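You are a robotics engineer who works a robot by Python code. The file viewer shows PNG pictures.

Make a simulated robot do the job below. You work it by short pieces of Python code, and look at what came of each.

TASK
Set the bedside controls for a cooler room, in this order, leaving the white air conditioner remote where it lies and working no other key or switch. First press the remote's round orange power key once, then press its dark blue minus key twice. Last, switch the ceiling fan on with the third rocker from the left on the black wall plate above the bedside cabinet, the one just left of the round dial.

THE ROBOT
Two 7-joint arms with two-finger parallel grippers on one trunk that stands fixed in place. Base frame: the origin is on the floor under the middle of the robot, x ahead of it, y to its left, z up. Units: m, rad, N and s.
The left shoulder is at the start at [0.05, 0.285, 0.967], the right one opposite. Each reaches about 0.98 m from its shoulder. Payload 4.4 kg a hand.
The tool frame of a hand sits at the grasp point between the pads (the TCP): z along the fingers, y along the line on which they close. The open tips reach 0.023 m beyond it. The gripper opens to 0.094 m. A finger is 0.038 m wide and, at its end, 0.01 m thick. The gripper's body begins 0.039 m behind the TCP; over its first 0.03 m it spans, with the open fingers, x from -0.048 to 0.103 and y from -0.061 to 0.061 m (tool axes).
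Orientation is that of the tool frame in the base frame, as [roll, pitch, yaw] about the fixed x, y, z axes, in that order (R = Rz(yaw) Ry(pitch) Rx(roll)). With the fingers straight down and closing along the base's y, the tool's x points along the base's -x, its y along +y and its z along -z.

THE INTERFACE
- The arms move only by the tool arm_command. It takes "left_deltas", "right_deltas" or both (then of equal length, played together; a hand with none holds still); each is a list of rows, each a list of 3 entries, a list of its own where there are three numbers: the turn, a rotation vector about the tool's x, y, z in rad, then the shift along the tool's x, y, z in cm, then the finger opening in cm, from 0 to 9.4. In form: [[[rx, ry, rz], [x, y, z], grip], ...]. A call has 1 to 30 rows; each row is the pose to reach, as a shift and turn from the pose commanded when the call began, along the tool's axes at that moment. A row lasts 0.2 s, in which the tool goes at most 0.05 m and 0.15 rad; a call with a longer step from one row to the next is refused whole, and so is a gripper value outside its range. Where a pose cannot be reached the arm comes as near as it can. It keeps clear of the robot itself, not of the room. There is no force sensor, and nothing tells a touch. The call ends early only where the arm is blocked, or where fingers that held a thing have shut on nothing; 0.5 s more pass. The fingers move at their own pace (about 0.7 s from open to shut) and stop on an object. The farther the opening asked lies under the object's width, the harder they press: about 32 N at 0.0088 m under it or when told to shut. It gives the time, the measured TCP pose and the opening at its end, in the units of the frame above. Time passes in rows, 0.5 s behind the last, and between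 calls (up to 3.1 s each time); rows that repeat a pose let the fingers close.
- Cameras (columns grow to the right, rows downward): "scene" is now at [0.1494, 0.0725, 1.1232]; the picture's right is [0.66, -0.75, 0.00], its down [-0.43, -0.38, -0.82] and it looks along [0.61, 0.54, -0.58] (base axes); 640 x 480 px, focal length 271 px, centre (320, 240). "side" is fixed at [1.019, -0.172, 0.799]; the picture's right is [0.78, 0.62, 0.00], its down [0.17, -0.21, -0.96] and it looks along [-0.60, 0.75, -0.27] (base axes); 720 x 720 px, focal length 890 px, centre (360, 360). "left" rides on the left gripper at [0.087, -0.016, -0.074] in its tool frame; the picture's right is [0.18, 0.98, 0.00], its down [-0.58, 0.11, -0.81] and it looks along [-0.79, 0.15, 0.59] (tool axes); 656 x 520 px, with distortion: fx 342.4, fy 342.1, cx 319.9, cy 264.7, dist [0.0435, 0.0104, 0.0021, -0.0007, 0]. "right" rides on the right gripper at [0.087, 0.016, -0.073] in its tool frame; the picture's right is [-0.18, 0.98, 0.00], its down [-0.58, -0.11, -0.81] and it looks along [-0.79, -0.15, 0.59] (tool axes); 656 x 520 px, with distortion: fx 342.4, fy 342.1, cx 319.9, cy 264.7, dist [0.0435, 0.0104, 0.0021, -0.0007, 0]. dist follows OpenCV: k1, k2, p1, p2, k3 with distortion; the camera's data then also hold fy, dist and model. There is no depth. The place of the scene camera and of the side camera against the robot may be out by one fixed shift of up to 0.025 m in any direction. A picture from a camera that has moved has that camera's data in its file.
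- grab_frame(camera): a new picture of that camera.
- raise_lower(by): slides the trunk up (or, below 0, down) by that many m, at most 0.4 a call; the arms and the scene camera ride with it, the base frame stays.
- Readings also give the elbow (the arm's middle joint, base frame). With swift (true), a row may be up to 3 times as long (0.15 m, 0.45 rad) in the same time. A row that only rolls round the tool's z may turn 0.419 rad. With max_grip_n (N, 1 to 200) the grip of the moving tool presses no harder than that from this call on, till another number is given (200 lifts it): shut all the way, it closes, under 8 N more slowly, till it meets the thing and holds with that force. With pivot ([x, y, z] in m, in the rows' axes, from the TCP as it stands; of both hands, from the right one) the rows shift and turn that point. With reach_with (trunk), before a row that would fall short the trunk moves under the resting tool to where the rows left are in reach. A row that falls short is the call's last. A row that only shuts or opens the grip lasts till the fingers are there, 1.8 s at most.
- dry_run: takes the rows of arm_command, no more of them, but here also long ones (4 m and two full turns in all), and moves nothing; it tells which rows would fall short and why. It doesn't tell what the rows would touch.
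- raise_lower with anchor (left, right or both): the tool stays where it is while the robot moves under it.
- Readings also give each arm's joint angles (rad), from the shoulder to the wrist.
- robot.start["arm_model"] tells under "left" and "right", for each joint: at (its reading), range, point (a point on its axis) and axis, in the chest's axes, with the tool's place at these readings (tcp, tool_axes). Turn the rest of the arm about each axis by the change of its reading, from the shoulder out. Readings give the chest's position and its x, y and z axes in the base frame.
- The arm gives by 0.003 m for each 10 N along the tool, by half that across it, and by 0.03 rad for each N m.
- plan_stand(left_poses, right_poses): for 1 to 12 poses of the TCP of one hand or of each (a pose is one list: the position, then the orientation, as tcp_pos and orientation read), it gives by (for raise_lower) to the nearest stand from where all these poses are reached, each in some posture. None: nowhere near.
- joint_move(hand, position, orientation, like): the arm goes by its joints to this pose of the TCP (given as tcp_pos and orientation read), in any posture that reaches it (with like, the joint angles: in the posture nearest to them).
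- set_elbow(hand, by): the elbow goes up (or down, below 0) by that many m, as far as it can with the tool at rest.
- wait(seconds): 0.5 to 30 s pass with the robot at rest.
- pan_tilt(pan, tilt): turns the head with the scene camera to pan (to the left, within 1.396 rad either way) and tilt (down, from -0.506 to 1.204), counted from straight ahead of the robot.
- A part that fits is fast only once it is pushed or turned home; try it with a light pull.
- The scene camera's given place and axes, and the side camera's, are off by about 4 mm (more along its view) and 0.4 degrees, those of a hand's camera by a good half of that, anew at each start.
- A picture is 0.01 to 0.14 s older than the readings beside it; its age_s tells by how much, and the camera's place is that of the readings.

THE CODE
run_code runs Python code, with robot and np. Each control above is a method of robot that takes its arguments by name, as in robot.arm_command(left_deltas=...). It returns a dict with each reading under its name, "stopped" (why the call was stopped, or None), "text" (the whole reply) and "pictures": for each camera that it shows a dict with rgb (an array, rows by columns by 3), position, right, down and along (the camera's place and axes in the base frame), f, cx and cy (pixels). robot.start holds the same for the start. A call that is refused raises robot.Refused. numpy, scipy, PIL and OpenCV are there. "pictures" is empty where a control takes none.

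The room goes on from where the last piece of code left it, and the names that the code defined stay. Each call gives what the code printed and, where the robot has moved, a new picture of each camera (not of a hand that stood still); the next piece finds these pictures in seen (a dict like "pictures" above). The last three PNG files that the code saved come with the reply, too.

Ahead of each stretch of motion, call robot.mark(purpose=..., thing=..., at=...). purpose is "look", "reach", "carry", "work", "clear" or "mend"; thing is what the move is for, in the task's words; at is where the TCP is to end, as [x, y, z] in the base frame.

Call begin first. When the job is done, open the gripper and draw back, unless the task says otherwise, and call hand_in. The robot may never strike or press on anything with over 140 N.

Request:
begin()

```text
The code runs in /workdir/runs/start0.
time: 0.0
left_tcp_pos: [0.4482, 0.5525, 0.6453]
left_orientation: [-3.142, 0.001, -3.141]
left_finger_gap: 0.0941
left_joint angles: [0.274, 1.414, -0.567, 1.915, 1.325, -1.356, 0.436]
left_elbow: [0.0905, 0.6992, 0.8977]
right_tcp_pos: [0.5809, 0.1018, 0.662]
right_orientation: [3.141, 0.0, 3.141]
right_finger_gap: 0.0937
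right_joint angles: [1.213, 0.023, -1.44, 1.321, -1.948, 1.597, -1.871]
right_elbow: [0.4474, -0.2795, 0.8207]
trunk travel left (down, up): [-0.046, 0.517]
chest position: [-0.0003, 0.0006, 0.9679]
chest axes: [[1.0, 0.0004, 0.0], [-0.0004, 1.0, 0.0], [0.0, 0.0, 1.0]]
head pan, tilt: [0.724, 0.614]
at 0 s; pictures: scene, right, left, side
```

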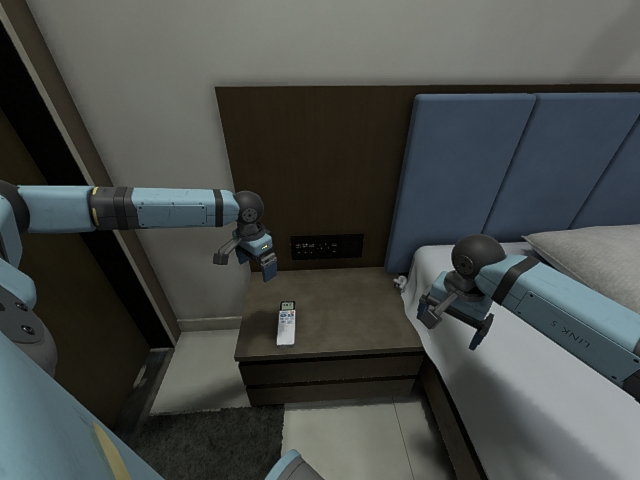

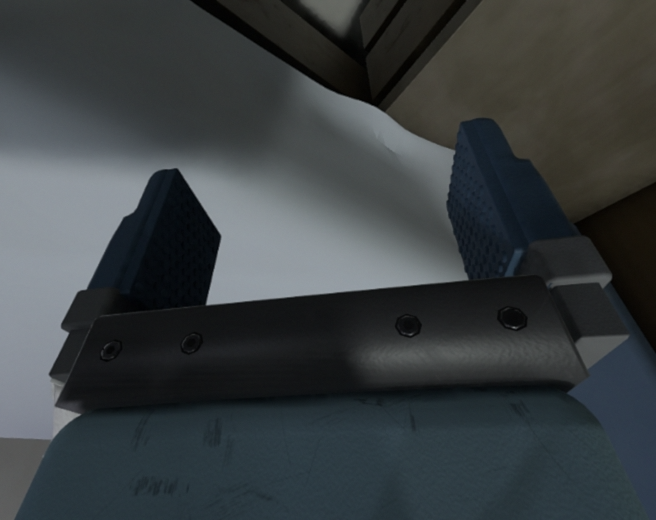

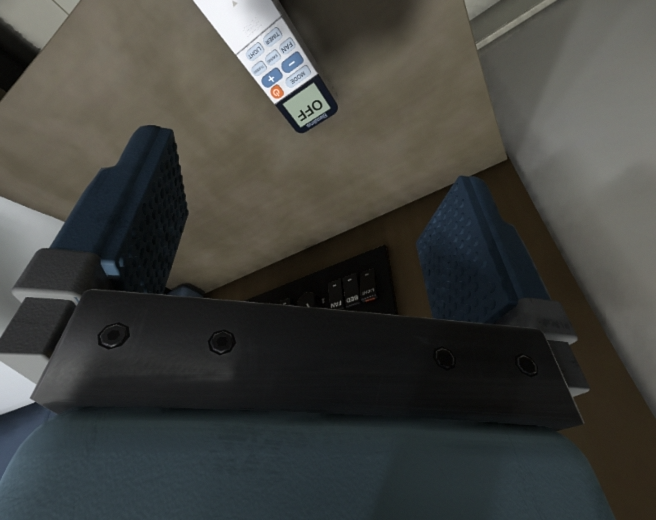

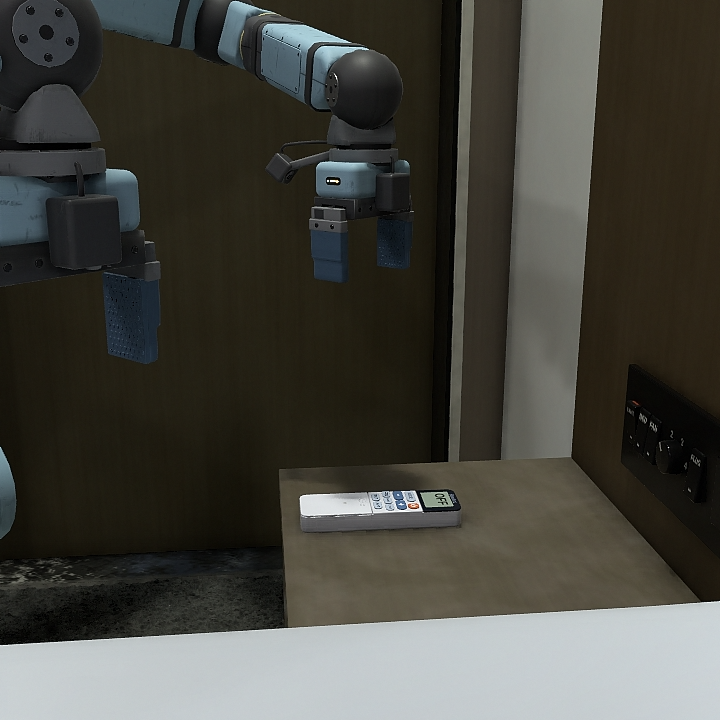

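```python
import cv2, json
from PIL import Image
S=robot.start
print(S.keys())
for k,v in S.items():
    if k not in('pictures',): print(k,v)
for c,p in S['pictures'].items():
    print(c,{k:v for k,v in p.items() if k!='rgb'}, p['rgb'].shape)
def crop(p,box,s,name,gain=1.0,gamma=1.0):
    im=p['rgb'] if isinstance(p,dict) else p
    x0,y0,x1,y1=box
    a=im[y0:y1,x0:x1].astype(np.float32)/255
    a=np.clip((a*gain),0,1)**gamma
    a=cv2.resize(a,None,fx=s,fy=s,interpolation=cv2.INTER_CUBIC)
    Image.fromarray((np.clip(a,0,1)*255).astype(np.uint8)).save(name)
P0=S['pictures']
crop(P0['left'],(200,0,360,140),6,'a.png')
crop(P0['side'],(290,460,480,550),6,'b.png')
crop(P0['side'],(600,350,720,560),5,'c.png',gain=2,gamma=0.8)
```

```text
dict_keys(['stopped', 'text', 'time', 'left_tcp_pos', 'left_orientation', 'left_finger_gap', 'left_joint angles', 'left_elbow', 'right_tcp_pos', 'right_orientation', 'right_finger_gap', 'right_joint angles', 'right_elbow', 'trunk travel left (down, up)', 'chest position', 'chest axes', 'head pan, tilt', 'pictures', 'arm_model'])
stopped None
text time: 0.0
left_tcp_pos: [0.4482, 0.5525, 0.6453]
left_orientation: [-3.142, 0.001, -3.141]
left_finger_gap: 0.0941
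left_joint angles: [0.274, 1.414, -0.567, 1.915, 1.325, -1.356, 0.436]
left_elbow: [0.0905, 0.6992, 0.8977]
right_tcp_pos: [0.5809, 0.1018, 0.662]
right_orientation: [3.141, 0.0, 3.141]
right_finger_gap: 0.0937
right_joint angles: [1.213, 0.023, -1.44, 1.321, -1.948, 1.597, -1.871]
right_elbow: [0.4474, -0.2795, 0.8207]
trunk travel left (down, up): [-0.046, 0.517]
chest position: [-0.0003, 0.0006, 0.9679]
chest axes: [[1.0, 0.0004, 0.0], [-0.0004, 1.0, 0.0], [0.0, 0.0, 1.0]]
head pan, tilt: [0.724, 0.614]
time 0.0
left_tcp_pos [0.4482, 0.5525, 0.6453]
left_orientation [-3.142, 0.001, -3.141]
left_finger_gap 0.0941
left_joint angles [0.274, 1.414, -0.567, 1.915, 1.325, -1.356, 0.436]
left_elbow [0.0905, 0.6992, 0.8977]
right_tcp_pos [0.5809, 0.1018, 0.662]
right_orientation [3.141, 0.0, 3.141]
right_finger_gap 0.0937
right_joint angles [1.213, 0.023, -1.44, 1.321, -1.948, 1.597, -1.871]
right_elbow [0.4474, -0.2795, 0.8207]
trunk travel left (down, up) [-0.046, 0.517]
chest position [-0.0003, 0.0006, 0.9679]
chest axes [[1.0, 0.0004, 0.0], [-0.0004, 1.0, 0.0], [0.0, 0.0, 1.0]]
head pan, tilt [0.724, 0.614]
arm_model {'left': {'at': [0.27471, 1.41319, -0.56653, 1.91463, 1.32558, -1.35525, 0.43616], 'range': [[-1.15192, 2.96706], [-0.40143, 2.56563], [-2.56563, 2.56563], [0.03491, 2.51327], [-2.86234, 2.86234], [-2.00713, 2.00713], [-3.00197, 3.00197]], 'point': [[0.05, 0.2094, 0.0], [0.05, 0.285, 0.0], [0.0554, 0.4094, -0.019], [0.087, 0.6981, -0.0691], [0.2076, 0.6634, -0.1012], [0.4485, 0.5512, -0.1594], [0.4485, 0.5512, -0.2144]], 'axis': [[0.0, -1.0, 0.0], [0.9625, 0.0, 0.2713], [-0.0426, -0.9876, 0.151], [-0.2906, -0.1324, -0.9476], [-0.8856, 0.4122, 0.2139], [-0.422, -0.9066, -0.0001], [0.0, -0.0001, 1.0]], 'slides': [False, False, False, False, False, False, False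], 'tcp': [0.4485, 0.5513, -0.3214], 'tool_axes': [[-1.0, -0.0004, 0.0], [-0.0004, 1.0, 0.0001], [0.0, 0.0001, -1.0]]}, 'right': {'at': [1.21231, 0.02286, -1.43937, 1.32156, -1.94796, 1.59628, -1.87117], 'range': [[-1.15192, 2.96706], [-0.40143, 2.56563], [-2.56563, 2.56563], [0.03491, 2.51327], [-2.86234, 2.86234], [-2.00713, 2.00713], [-3.00197, 3.00197]], 'point': [[0.05, -0.2094, 0.0], [0.05, -0.285, 0.0], [0.168, -0.2879, -0.0442], [0.4445, -0.2748, -0.1451], [0.5002, -0.1579, -0.1493], [0.5808, 0.1018, -0.1425], [0.5808, 0.1018, -0.1975]], 'axis': [[0.0, -1.0, 0.0], [-0.3509, 0.0, -0.9364], [0.9362, -0.0228, -0.3508], [0.3451, -0.131, 0.9294], [0.2961, 0.9548, 0.0247], [-0.9551, 0.2962, 0.0002], [-0.0004, -0.0007, -1.0]], 'slides': [False, False, False, False, False, False, False], 'tcp': [0.5807, 0.1017, -0.3045], 'tool_axes': [[-1.0, 0.0002, 0.0004], [0.0002, 1.0, -0.0007], [-0.0004, -0.0007, -1.0]]}}
scene {'position': array([0.1494, 0.0725, 1.1232]), 'right': array([ 0.6624, -0.7491,  0.    ]), 'down': array([-0.4316, -0.3817, -0.8173]), 'along': array([ 0.6122,  0.5414, -0.5762]), 'f': 271.1, 'cx': 320.0, 'cy': 240.0, 'age_s': 0.11} (480, 640, 3)
right {'position': array([0.4934, 0.1179, 0.7367]), 'right': array([ 0.1838,  0.9829, -0.0028]), 'down': array([ 0.5809, -0.1063,  0.807 ]), 'along': array([ 0.793 , -0.1499, -0.5905]), 'f': 342.4, 'cx': 319.9, 'cy': 264.7, 'fy': 342.1, 'dist': array([ 0.0435,  0.0104,  0.0021, -0.0007,  0.    ]), 'model': 'radial', 'age_s': 0.108} (520, 656, 3)
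left {'position': array([0.3622, 0.5359, 0.7208]), 'right': array([-0.1846,  0.9829,  0.0015]), 'down': array([0.5812, 0.1079, 0.8066]), 'along': array([ 0.7925,  0.1497, -0.5912]), 'f': 342.4, 'cx': 319.9, 'cy': 264.7, 'fy': 342.1, 'dist': array([ 0.0435,  0.0104,  0.0021, -0.0007,  0.    ]), 'model': 'radial', 'age_s': 0.102} (520, 656, 3)
side {'position': array([ 1.019, -0.172,  0.799]), 'right': array([0.7822, 0.623 , 0.    ]), 'down': array([ 0.1657, -0.208 , -0.964 ]), 'along': array([-0.6006,  0.7541, -0.2659]), 'f': 890.2, 'cx': 360.0, 'cy': 360.0, 'age_s': 0.115} (720, 720, 3)
at 0 s; pictures: a.png, b.png, c.png
```

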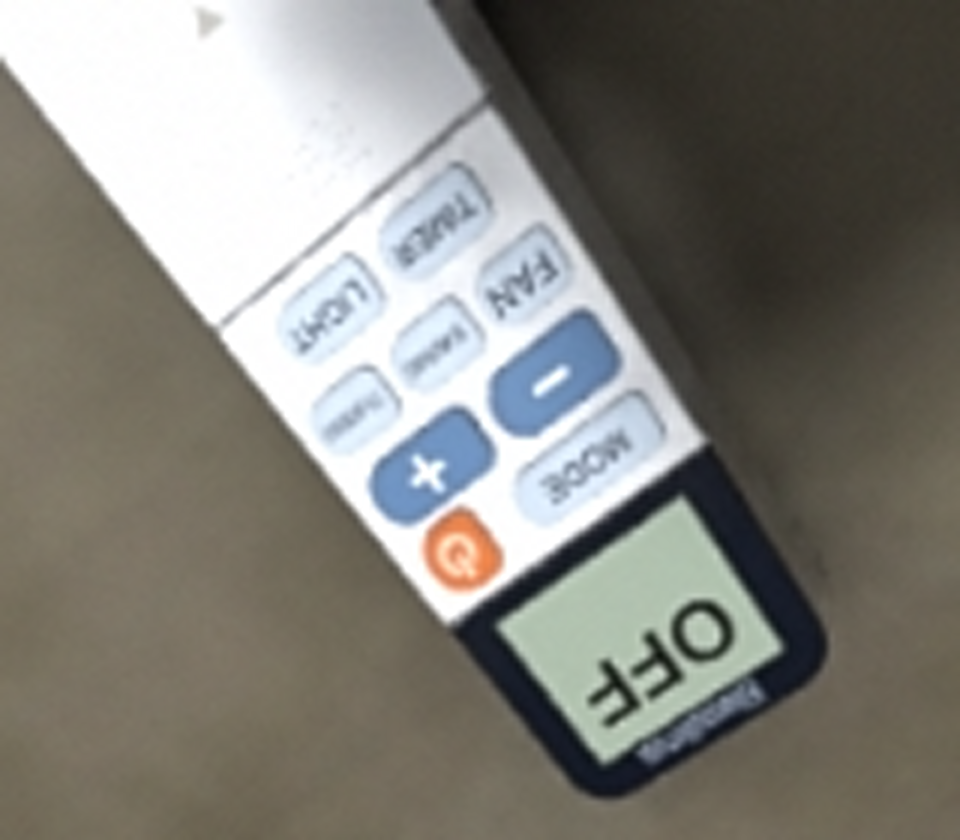

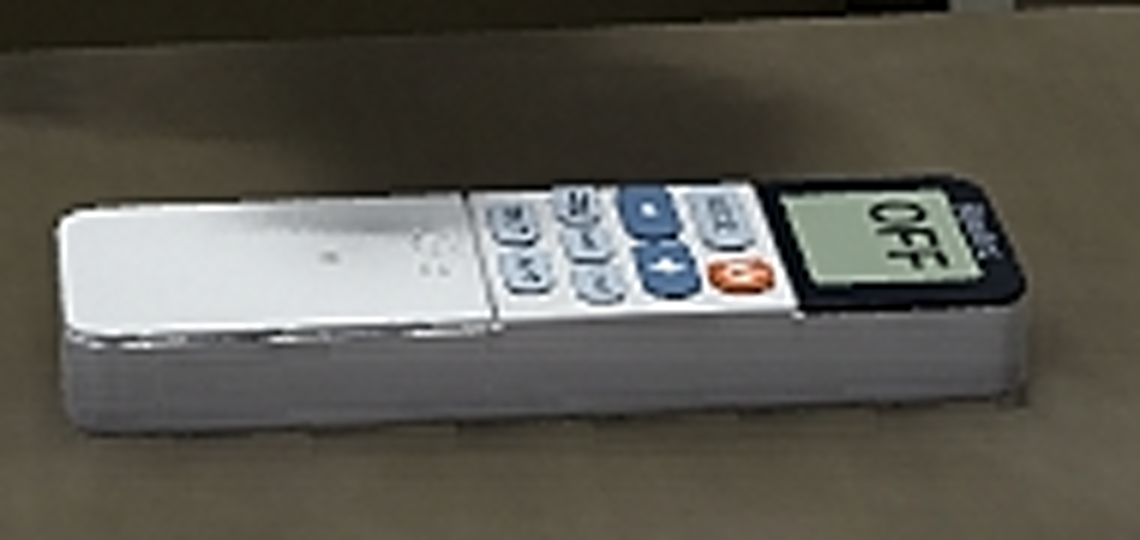

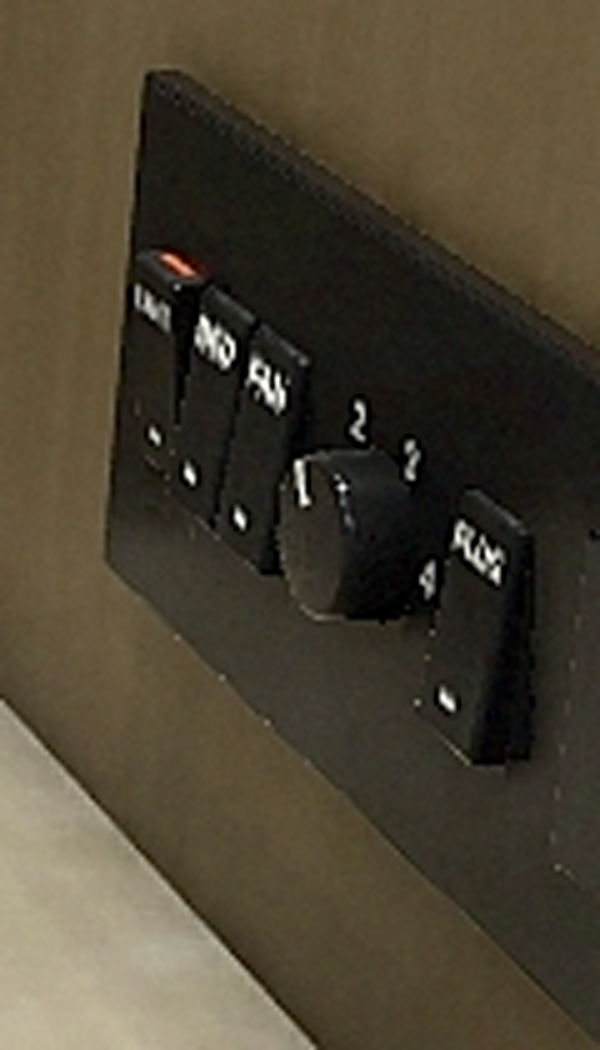

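```python
from scipy.spatial.transform import Rotation as Rot
from scipy.optimize import least_squares
np.set_printoptions(precision=4,suppress=True,linewidth=150)
def camR(p):
    R=np.array([p['right'],p['down'],p['along']],float).T
    u,s,vt=np.linalg.svd(R); return u@vt
def KD(p):
    K=np.array([[p['f'],0,p['cx']],[0,p.get('fy',p['f']),p['cy']],[0,0,1.]])
    D=np.array(p.get('dist',np.zeros(5)),float)
    return K,D
def ray(p,uv):
    K,D=KD(p)
    n=cv2.undistortPoints(np.array([[uv]],float),K,D)[0,0]
    d=camR(p)@np.array([n[0],n[1],1.]); return np.array(p['position'],float),d/np.linalg.norm(d)
def proj(p,X):
    K,D=KD(p)
    X=np.atleast_2d(np.array(X,float))
    Xc=(X-np.array(p['position']))@camR(p)
    uv,_=cv2.projectPoints(Xc,np.zeros(3),np.zeros(3),K,D)
    return uv[:,0,:].squeeze()
def tri(obs):
    A=np.zeros((3,3));b=np.zeros(3);rs=[]
    for p,uv in obs:
        o,d=ray(p,uv);M=np.eye(3)-np.outer(d,d);A+=M;b+=M@o;rs.append((o,M))
    X=np.linalg.solve(A,b)
    return X,[round(float(np.linalg.norm(M@(X-o))),4) for o,M in rs]
def onz(p,uv,z):
    o,d=ray(p,uv);return o+d*(z-o[2])/d[2]
def grab(cam,n=6):
    acc=None
    for i in range(n):
        r=robot.grab_frame(camera=cam); p=r['pictures'][cam]
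        acc=p['rgb'].astype(np.float32) if acc is None else acc+p['rgb']
    q=dict(p); q['rgb']=acc/n
    return q
A0={c:grab(c,4) for c in ['scene','left','side','right']}
crop(A0['scene'],(200,200,400,370),6,'a.png',gain=1.5,gamma=0.8)
crop(A0['left'],(240,230,420,330),7,'b.png',gain=2.5,gamma=0.8)
crop(A0['side'],(280,180,430,300),7,'c.png',gain=2,gamma=0.8)
r=robot.grab_frame(camera='left');print(r['text'])
```

```text
taken
at 0 s; pictures: a.png, b.png, c.png
```

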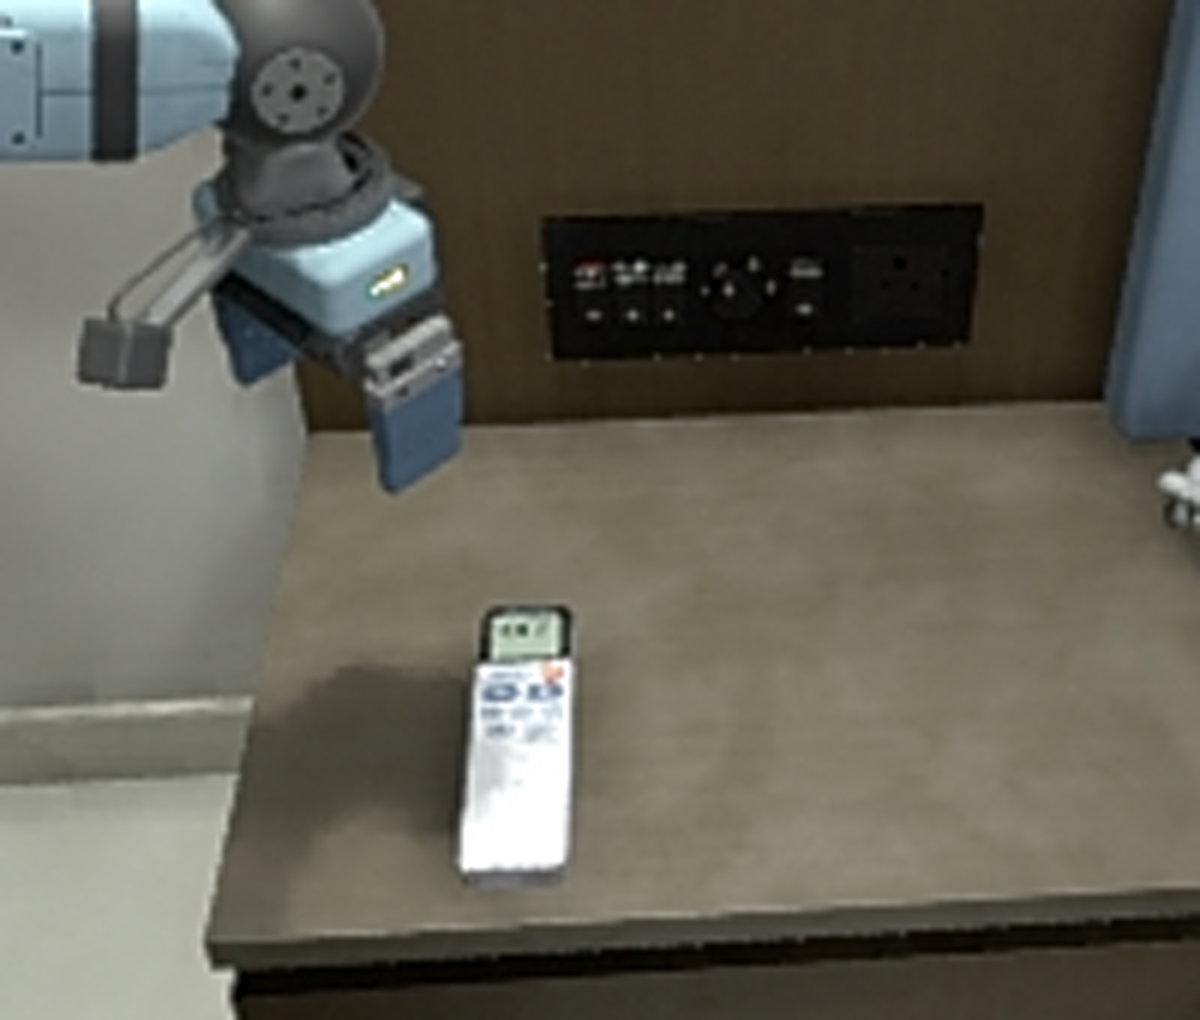

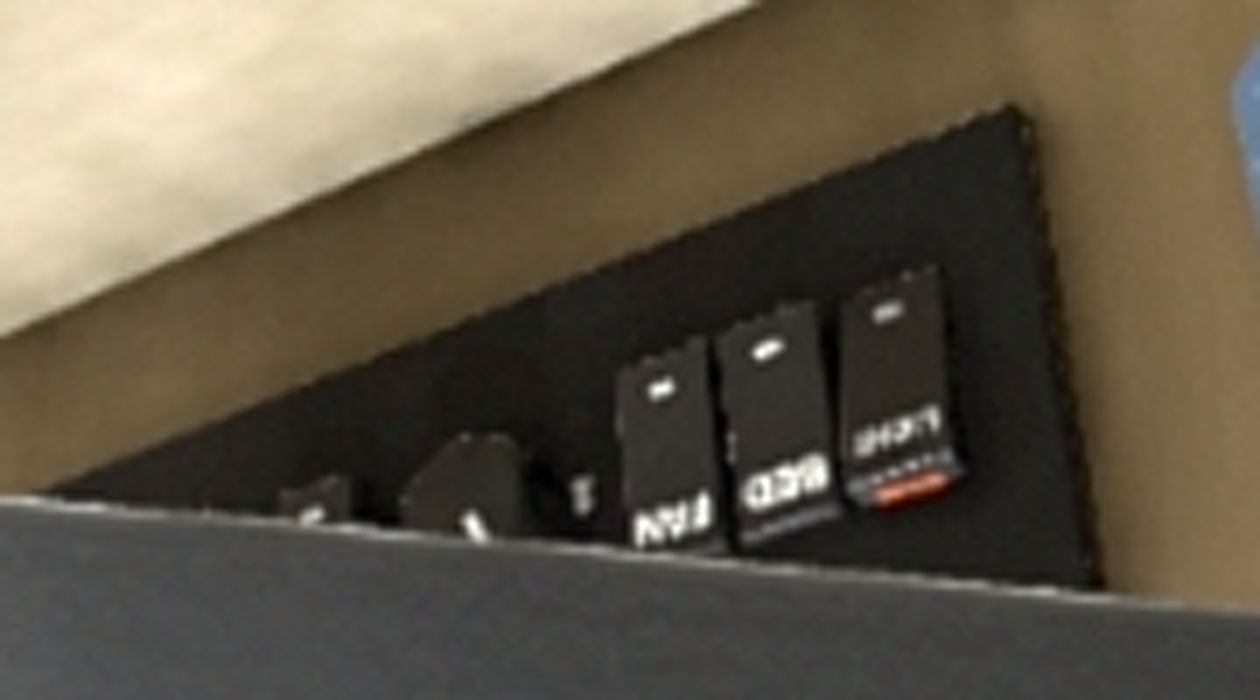

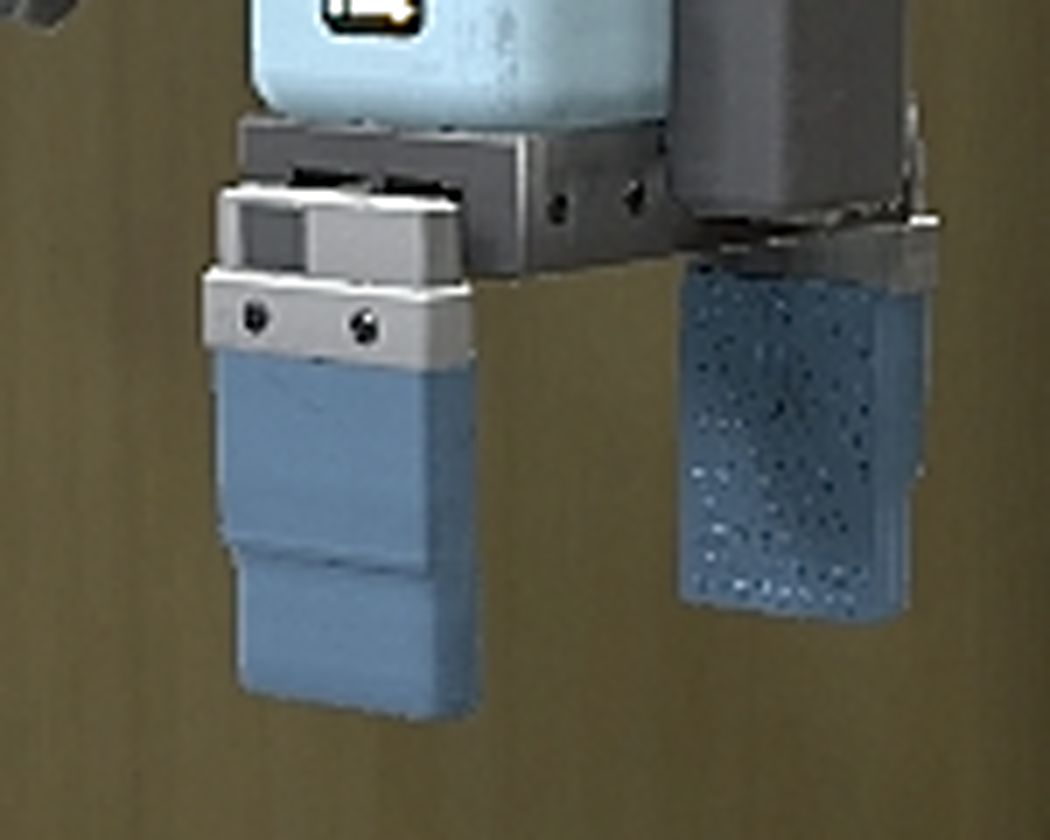

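```python
crop(A0['side'],(85,235,185,375),8,'a.png',gain=2.5,gamma=0.8)
crop(A0['left'],(40,110,220,300),6,'b.png',gain=2.5,gamma=0.7)
crop(A0['left'],(400,160,580,340),6,'c.png',gain=2.5,gamma=0.8)
```

```text
at 0 s; pictures: a.png, b.png, c.png
```

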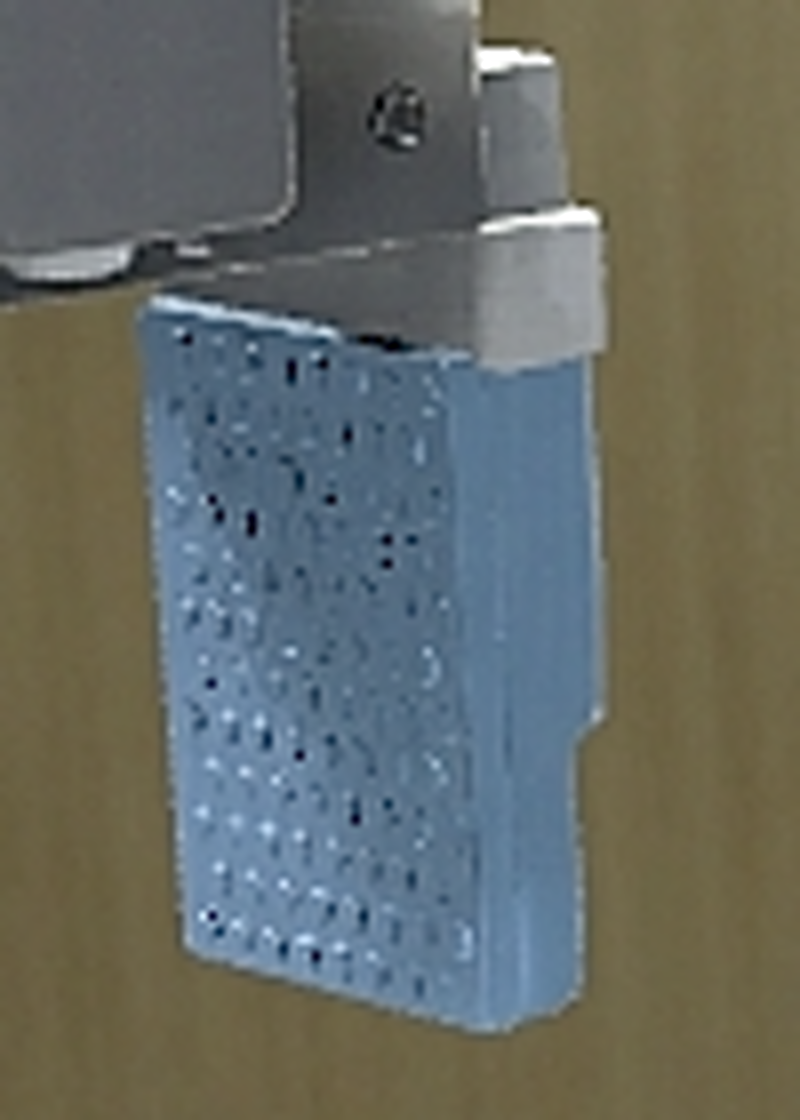

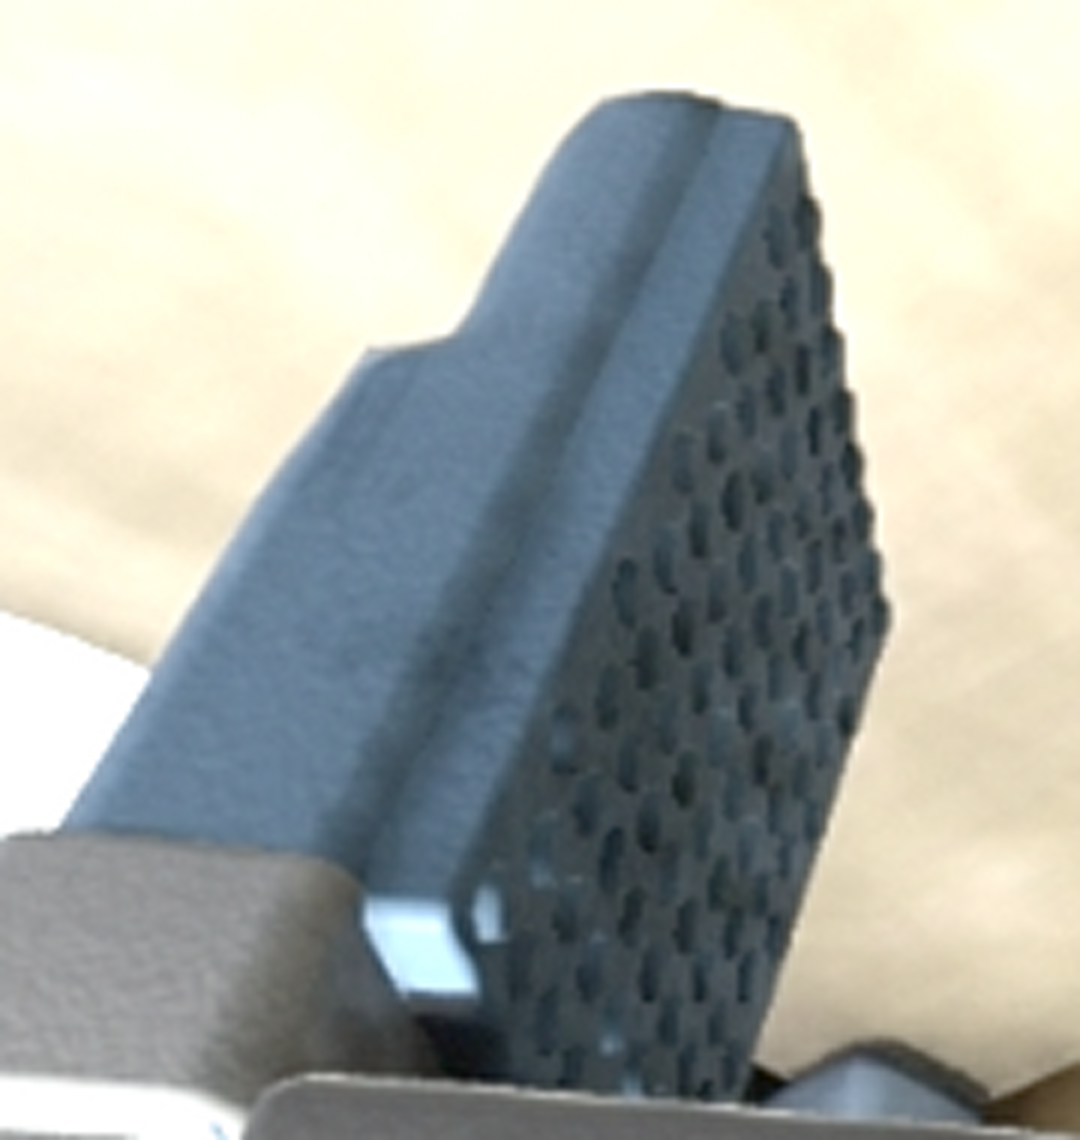

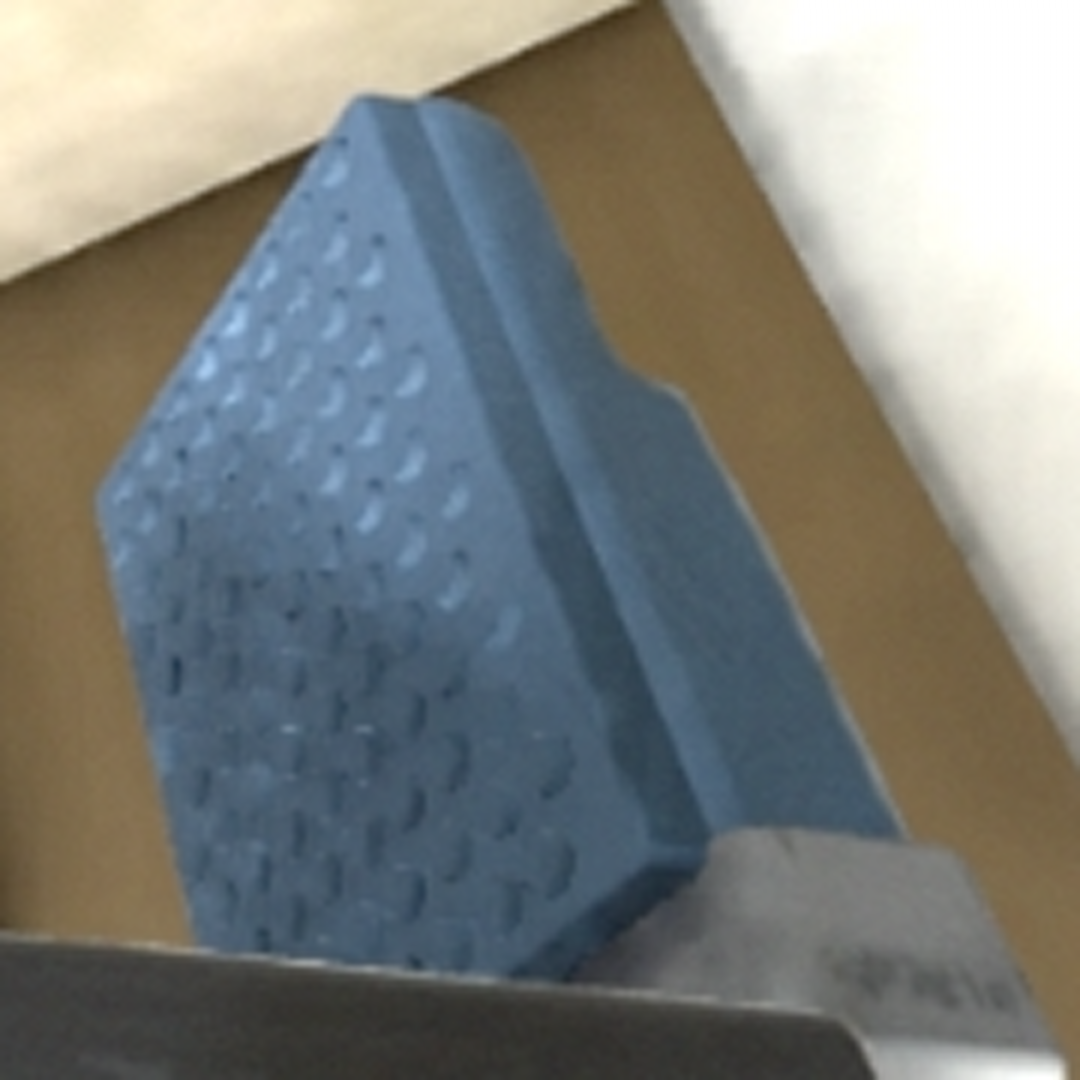

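```python
def Rof(o): return Rot.from_euler('xyz',o).as_matrix()
def uvc(box,s,pt): return np.array([(pt[0]+0.5)/s-0.5+box[0],(pt[1]+0.5)/s-0.5+box[1]])
pL=np.array(S['left_tcp_pos']);RL=Rof(S['left_orientation'])
pR=np.array(S['right_tcp_pos']);RR=Rof(S['right_orientation'])
print('cam in tool',RL.T@(A0['left']['position']-pL)); print(RL.T@camR(A0['left']))
for nm,t,uv in [('-y +x',[.019,-.047,.023],uvc((40,110),6,(797,117))),('-y -x',[-.019,-.047,.023],uvc((40,110),6,(890,630))),
             ('+y +x',[.019,.047,.023],uvc((400,160),6,(360,93))),('+y -x',[-.019,.047,.023],uvc((400,160),6,(95,497)))]:
    print(nm,uv,proj(A0['left'],pL+RL@t))
    o,d=ray(A0['left'],uv);o=RL.T@(o-pL);d=RL.T@d
    print('   on y',o+d*(t[1]-o[1])/d[1],' on z',o+d*(t[2]-o[2])/d[2])
print('side')
for nm,X,uv in [('R +y +x',pR+RR@[.019,.0469,.023],uvc((85,235),8,(186,955))),('R +y -x',pR+RR@[-.019,.0469,.023],uvc((85,235),8,(482,1035))),
                ('L +y +x',pL+RL@[.019,.047,.023],uvc((280,180),7,(680,603))),('L +y -x',pL+RL@[-.019,.047,.023],uvc((280,180),7,(868,622)))]:
    print(nm,uv,proj(A0['side'],X))
F={
'power':dict(left=uvc((200,0),6,(461,551)),side=uvc((290,460),6,(740,270)),scene=uvc((200,200),6,(552,672))),
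'minus':dict(left=uvc((200,0),6,(551,381)),side=uvc((290,460),6,(650,208)),scene=uvc((200,200),6,(502,692))),
'plus':dict(left=uvc((200,0),6,(428,472)),side=uvc((290,460),6,(668,265)),scene=uvc((200,200),6,(545,691))),
'tri':dict(left=uvc((200,0),6,(208,21)),side=uvc((290,460),6,(331,257))),
'lcd1':dict(left=uvc((200,0),6,(497,624)),side=uvc((290,460),6,(812,283))),
'lcd2':dict(left=uvc((200,0),6,(682,494)),side=uvc((290,460),6,(778,193))),
'lcd3':dict(left=uvc((200,0),6,(785,652)),side=uvc((290,460),6,(940,190))),
'lcd4':dict(left=uvc((200,0),6,(603,766)),side=uvc((290,460),6,(985,278))),
'fan':dict(left=uvc((240,230),7,(662,387)),side=uvc((600,350),5,(239,517)),scene=uvc((200,200),6,(669,314))),
'bed':dict(left=uvc((240,230),7,(767,348)),side=uvc((600,350),5,(190,473)),scene=uvc((200,200),6,(632,315))),
'light':dict(left=uvc((240,230),7,(887,311)),side=uvc((600,350),5,(154,436)),scene=uvc((200,200),6,(594,315))),
'plug':dict(left=uvc((240,230),7,(312,518)),side=uvc((600,350),5,(447,698)),scene=uvc((200,200),6,(805,309))),
'red':dict(left=uvc((240,230),7,(912,490)),side=uvc((600,350),5,(178,265)),scene=uvc((200,200),6,(591,267))),
}
for k,v in F.items():
    print(k,tri([(A0[c],v[c]) for c in ('left','side')]), tri([(A0[c],v[c]) for c in ('left','scene')]) if 'scene' in v else '')
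```

```text
cam in tool [ 0.0859 -0.0165 -0.0756]
[[ 0.184  -0.5821 -0.792 ]
 [ 0.9829  0.1079  0.149 ]
 [-0.0013 -0.8059  0.592 ]]
-y +x [172.4167 129.0833] [182.0171 122.7586]
   on y [ 0.0228 -0.047   0.0136]  on z [ 0.0162 -0.0502  0.023 ]
-y -x [187.9167 214.5833] [195.5148 210.3163]
   on y [-0.0117 -0.047   0.0136]  on z [-0.022  -0.0502  0.023 ]
+y +x [459.5833 175.0833] [462.8631 168.7178]
   on y [0.0166 0.047  0.0225]  on z [0.0163 0.0473 0.023 ]
+y -x [415.4167 242.4167] [417.7312 238.5658]
   on y [-0.0215  0.047   0.0229]  on z [-0.0217  0.0471  0.023 ]
side
R +y +x [107.8125 353.9375] [108.7875 378.7633]
R +y -x [144.8125 363.9375] [147.423  390.0254]
L +y +x [376.7143 265.7143] [377.4715 280.4483]
L +y -x [403.5714 268.4286] [405.4584 284.3567]
power (array([0.5291, 0.5285, 0.4068]), [0.002, 0.002]) (array([0.5215, 0.5276, 0.4271]), [0.0042, 0.0042])
minus (array([0.5023, 0.539 , 0.4075]), [0.0018, 0.0018]) (array([0.495 , 0.5374, 0.4285]), [0.0032, 0.0032])
plus (array([0.5182, 0.5226, 0.4069]), [0.0017, 0.0017]) (array([0.5115, 0.5221, 0.4259]), [0.0036, 0.0036])
tri (array([0.4693, 0.4916, 0.4061]), [0.0006, 0.0006]) 
lcd1 (array([0.5401, 0.5348, 0.4052]), [0.0019, 0.0019]) 
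lcd2 (array([0.5149, 0.5602, 0.4063]), [0.0021, 0.0021]) 
lcd3 (array([0.5363, 0.5805, 0.4055]), [0.0022, 0.0022]) 
lcd4 (array([0.562 , 0.5549, 0.4047]), [0.0026, 0.0026]) 
fan (array([0.733 , 0.6269, 0.4802]), [0.0052, 0.0052]) (array([0.7275, 0.6276, 0.4903]), [0.0111, 0.0111])
bed (array([0.7166, 0.643 , 0.4804]), [0.0054, 0.0054]) (array([0.7101, 0.643 , 0.4914]), [0.0113, 0.0113])
light (array([0.702 , 0.6614, 0.4796]), [0.0052, 0.0052]) (array([0.6941, 0.6603, 0.4919]), [0.0112, 0.0112])
plug (array([0.7937, 0.5672, 0.4799]), [0.0048, 0.0048]) (array([0.7911, 0.5695, 0.4876]), [0.0108, 0.0108])
red (array([0.7035, 0.6631, 0.5157]), [0.0052, 0.0052]) (array([0.6997, 0.6647, 0.5238]), [0.0113, 0.0113])
at 0 s; pictures: none, as the robot has not moved
```

```python
def adj(p,d,local=False):
    q=dict(p);R=camR(p)
    q['position']=np.array(p['position'])+(R@d[:3] if local else d[:3])
    R2=R@Rot.from_rotvec(d[3:6]).as_matrix()
    q['right'],q['down'],q['along']=R2.T
    return q
# views: name -> (picture, camera, tool pose)
V={'left0':(A0['left'],'left'),'side0':(A0['side'],'side'),'scene0':(A0['scene'],'scene')}
OBS=[]  # (feature, view, uv, sigma)
for k,v in F.items():
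    for c,uv in v.items(): OBS.append((k,c+'0',uv,0.5))
TP={'Lpp':([.019,.0475,.023],.0007),'Lmp':([-.019,.0475,.023],.0007),'Lpm':([.019,-.0475,.023],.0007),'Lmm':([-.019,-.0475,.023],.0007)}
TOBS=[('Lpm','left0',(pL,RL),uvc((40,110),6,(797,117)),1),('Lmm','left0',(pL,RL),uvc((40,110),6,(890,630)),1),
('Lpp','left0',(pL,RL),uvc((400,160),6,(360,93)),1),('Lmp','left0',(pL,RL),uvc((400,160),6,(95,497)),1),
('Lpp','side0',(pR,RR),uvc((85,235),8,(186,955)),1.5),('Lmp','side0',(pR,RR),uvc((85,235),8,(482,1035)),1.5),
('Lpp','side0',(pL,RL),uvc((280,180),7,(680,603)),1),('Lmp','side0',(pL,RL),uvc((280,180),7,(872,622)),1)]
def BA(verbose=True):
    fn=sorted({o[0] for o in OBS}); tn=sorted(TP); hv=[v for v in V if V[v][1]=='left']
    x0=[np.zeros(18)]+[tri([(V[o[1]][0],o[2]) for o in OBS if o[0]==f])[0] for f in fn]+[np.array(TP[t][0],float) for t in tn]+[np.zeros(6*len(hv))]
    x0=np.concatenate(x0)
    def unpack(x):
        D={'left':x[:6],'side':x[6:12],'scene':x[12:18]}
        X={f:x[18+3*i:21+3*i] for i,f in enumerate(fn)};n=18+3*len(fn)
        T={t:x[n+3*i:n+3+3*i] for i,t in enumerate(tn)};n+=3*len(tn)
        H={v:x[n+6*i:n+6+6*i] for i,v in enumerate(hv)}
        C0={v:adj(p,D[c],c=='left') for v,(p,c) in V.items()}
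        C={v:(adj(q,H[v]) if v in H else q) for v,q in C0.items()}
        return D,X,T,H,C0,C
    def res(x):
        D,X,T,H,C0,C=unpack(x);r=[]
        for f,v,uv,s in OBS: r.append((proj(C[v],X[f])-uv)/s)
        for t,v,(p,R),uv,s in TOBS: r.append((proj(C0[v],p+R@T[t])-uv)/s)
        r+=[D['left'][:3]/.0025,D['left'][3:]/.004,D['side'][:3]/.015,D['side'][3:]/.006,D['scene'][:3]/.015,D['scene'][3:]/.006]
        for t in tn: r.append((T[t]-TP[t][0])/TP[t][1])
        for v in hv: r+=[H[v][:3]/.0004,H[v][3:]/.001]
        return np.concatenate(r)
    s=least_squares(res,x0,x_scale=.001)
    D,X,T,H,C0,C=unpack(s.x)
    sd=np.sqrt(np.diag(np.linalg.inv(s.jac.T@s.jac)))
    if verbose:
        print('cost',s.cost,'n',len(s.fun))
        for k in D:print(k,D[k])
        for i,f in enumerate(fn):print(f,X[f],sd[18+3*i:21+3*i])
        for t in T:print(t,T[t])
        for v in H:print(v,H[v])
        for i,o in enumerate(OBS+TOBS):
            if np.abs(s.fun[2*i:2*i+2]).max()>1.8:print('big',o[0],o[1],s.fun[2*i:2*i+2])
    return D,X,T,C
D,X,T,C=BA()
for nm,a,b in [('cab back-left',(508,159),(572,457))]:
    print(nm,tri([(C['left0'],a),(C['side0'],b)]))
w=X['light']-X['plug'];print('wall dir',np.degrees(np.arctan2(*(X['bed']-X['plug'])[[1,0]])))
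print('remote dir',np.degrees(np.arctan2(*((X['lcd3']+X['lcd4'])/2-X['tri'])[[1,0]])))
```

```text
cost 5.259877546948729 n 120
left [ 0.0018 -0.002   0.0007  0.0001  0.0012 -0.0003]
side [ 0.0044 -0.0022 -0.0129 -0.0031 -0.0004 -0.0016]
scene [ 0.0017 -0.0053 -0.0213 -0.0042  0.0022  0.0017]
bed [0.7224 0.6456 0.4683] [0.0019 0.0015 0.0016]
fan [0.7389 0.629  0.4682] [0.002  0.0015 0.0016]
lcd1 [0.545  0.5353 0.3893] [0.0013 0.0011 0.0016]
lcd2 [0.5191 0.5617 0.3897] [0.0012 0.0011 0.0016]
lcd3 [0.5407 0.5826 0.3893] [0.0013 0.0012 0.0016]
lcd4 [0.5671 0.556  0.3891] [0.0014 0.0012 0.0016]
light [0.7074 0.6644 0.4672] [0.0018 0.0015 0.0016]
minus [0.5064 0.5398 0.3908] [0.0012 0.0011 0.0016]
plug [0.8001 0.5678 0.4685] [0.0024 0.0016 0.0016]
plus [0.5228 0.5228 0.3907] [0.0013 0.0011 0.0016]
power [0.5338 0.5288 0.3907] [0.0013 0.0011 0.0016]
red [0.7087 0.6661 0.504 ] [0.0018 0.0015 0.0015]
tri [0.4729 0.491  0.3893] [0.0012 0.0011 0.0015]
Lmm [-0.0189 -0.0477  0.023 ]
Lmp [-0.0186  0.0476  0.023 ]
Lpm [ 0.0188 -0.0477  0.0228]
Lpp [0.0187 0.0477 0.023 ]
left0 [-0.     -0.     -0.      0.      0.     -0.0001]
cab back-left (array([0.5788, 0.8119, 0.3664]), [0.0007, 0.0007])
wall dir 134.989627101772
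remote dir 44.04037581125308
at 0 s; pictures: none, as the robot has not moved
```

```python
a=np.radians(44.3);U=np.array([np.cos(a),np.sin(a),0]);Lf=np.array([-np.sin(a),np.cos(a),0]);Z=np.array([0,0,1.])
def ortho(p,c,ex,ey,w,h,s,name=None,gain=1,gamma=1,grid=10):
    gx,gy=np.meshgrid((np.arange(w*s)+.5)/s-w/2,(np.arange(h*s)+.5)/s-h/2)
    Xs=c+gx.reshape(-1,1)*ex/1000+gy.reshape(-1,1)*ey/1000
    uv=proj(p,Xs).reshape(h*s,w*s,2).astype(np.float32)
    im=cv2.remap(p['rgb'].astype(np.float32),uv[...,0],uv[...,1],cv2.INTER_CUBIC)
    im=(np.clip(im*gain/255,0,1)**gamma*255).astype(np.uint8)
    for i in range(-20,21):
        for j in range(-20,21):
            cv2.circle(im,(int((w/2+i*grid)*s),int((h/2+j*grid)*s)),2 if (i or j) else 4,(255,0,255),-1)
    if name:Image.fromarray(im).save(name)
    return im
ortho(C['left0'],X['minus'],-Lf,-U,90,90,10,'a.png')
for uv in [(150,350),(110,440),(178,338)]: 
    q=onz(C['scene0'],uv,0);print('door foot',q,q@Lf)
print('elbow',np.array(S['left_elbow'])@Lf)
Rd=Rof([np.pi,0,np.pi])
def tilt(deg): return Rot.from_rotvec(-Lf*np.radians(deg)).as_matrix()@Rd
Rk=tilt(35);print(Rk, Rk.T@-Z)
state=dict(p=pL.copy(),R=RL.copy(),g=9.4)
def rows_for(poses):
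    p0,R0=state['p'],state['R']
    return [[Rot.from_matrix(R0.T@R).as_rotvec().tolist(),(R0.T@(p-p0)*100).tolist(),float(g)] for p,R,g in poses]
def ease(n): 
    t=np.arange(1,n+1)/n; return t*t*(3-2*t)
def line(p1,R1,n,g=0,p0=None,R0=None):
    p0=state['p'] if p0 is None else p0;R0=state['R'] if R0 is None else R0
    rv=Rot.from_matrix(R0.T@R1).as_rotvec()
    return [(p0+(p1-p0)*s,R0@Rot.from_rotvec(rv*s).as_matrix(),g) for s in ease(n)]
rr=0.003
d=Rk.T@-Z
tipK=np.array([.019-rr,-.0105+rr,.023-rr])+rr*d;print(tipK)
hover=X['power']+Z*0.04-Rk@tipK;print(hover)
poses=line(hover,Rk,10)
poses=[(p,R,g) for (p,R,_),g in zip(poses,[8,6.4,4.8,3.2,1.6,0,0,0,0,0])]
print(robot.dry_run(left_deltas=rows_for(poses))['text'])
Rw=tilt(55);tipW=np.array([-.018,.009,.0225])
print(robot.dry_run(left_deltas=rows_for([(hover,Rk,0),(hover-Z*.043,Rk,0),(X['minus']-Rk@tipK,Rk,0),(X['fan']-Rw@tipW,Rw,0)]))['text'])
```

```text
door foot [0.1768 1.1009 0.    ] 0.6644033496125576
door foot [-0.0549  0.8489  0.    ] 0.645879171482971
door foot [0.2881 1.0671 0.    ] 0.5624715412307969
elbow 0.4372057760741461
[[-0.9074 -0.0904  0.4105]
 [ 0.0904  0.9118  0.4006]
 [-0.4105  0.4006 -0.8192]] [ 0.4105 -0.4006  0.8192]
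[ 0.0172 -0.0087  0.0225]
[0.5395 0.5262 0.4597]
every row is in reach
every row is in reach
at 0 s; pictures: scene, side, a.png
```

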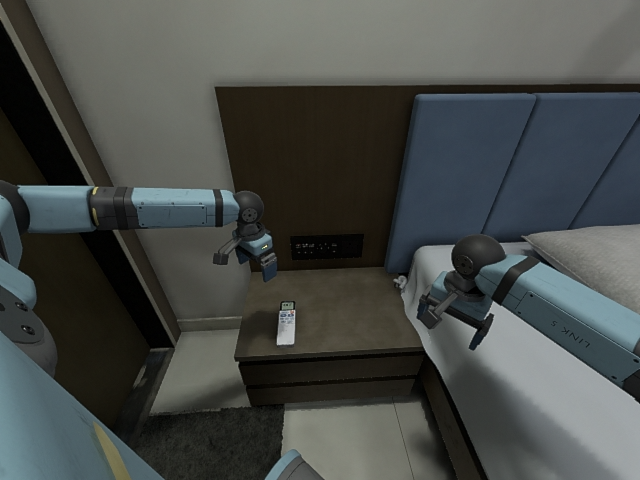

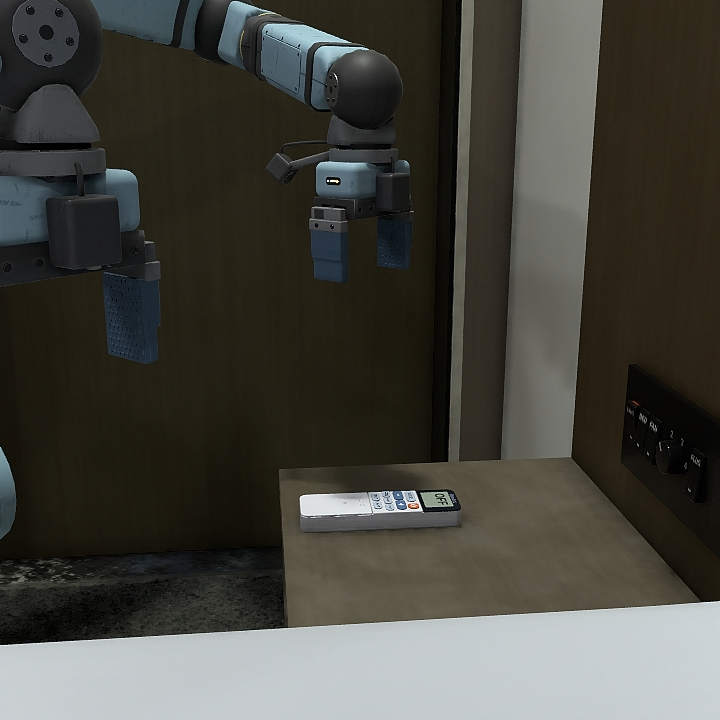

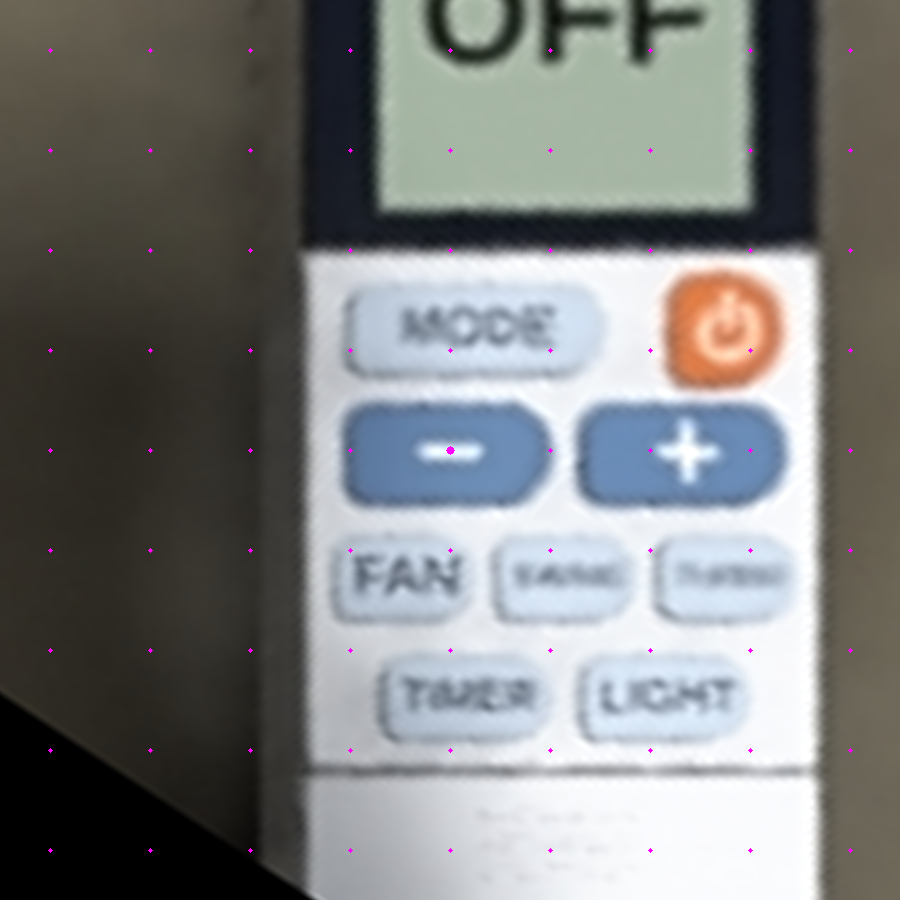

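```python
def go(poses,**kw):
    r=robot.arm_command(left_deltas=rows_for(poses),**kw)
    state['p'],state['R'],state['g']=poses[-1]
    state['r']=r
    state['pm']=np.array(r['left_tcp_pos']);state['Rm']=Rof(r['left_orientation'])
    print(r['text']);print('stopped',r['stopped'])
    print('pos err',state['pm']-state['p'],'rot err',Rot.from_matrix(state['Rm']@state['R'].T).as_rotvec())
    return r
robot.mark(purpose='reach',thing="remote's round orange power key",at=hover.tolist())
r1=go(poses)
A1={c:grab(c,4) for c in ['left','side']};T1=(state['pm'],state['Rm'])
print('cam in tool',T1[1].T@(A1['left']['position']-T1[0])); print(T1[1].T@camR(A1['left']))
```

```text
time: 2.5
left_tcp_pos: [0.5399, 0.5259, 0.46]
left_orientation: [2.687, 0.427, 3.044]
left_finger_gap: 0.0
left_joint angles: [0.272, 0.958, -0.752, 1.63, 0.276, -1.136, 0.73]
left_elbow: [0.1315, 0.6234, 0.7281]
right_tcp_pos: [0.5809, 0.1014, 0.662]
right_orientation: [3.141, 0.0, 3.141]
right_finger_gap: 0.0937
right_joint angles: [1.213, 0.023, -1.44, 1.321, -1.948, 1.595, -1.871]
right_elbow: [0.4474, -0.2795, 0.8207]
left joints allow a turn about the tool's z of: [4.189, -2.967]
trunk travel left (down, up): [-0.046, 0.517]
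chest position: [-0.0003, 0.0006, 0.9679]
chest axes: [[1.0, 0.0, 0.0001], [0.0, 1.0, 0.0], [-0.0001, 0.0, 1.0]]
head pan, tilt: [0.724, 0.614]
stopped None
pos err [ 0.0004 -0.0003  0.0003] rot err [-0.0006 -0.004   0.0016]
cam in tool [ 0.0876 -0.0171 -0.0747]
[[ 0.1832 -0.5831 -0.7915]
 [ 0.9831  0.1075  0.1483]
 [-0.0014 -0.8053  0.5929]]
at 2 s; pictures: scene, left, side
```

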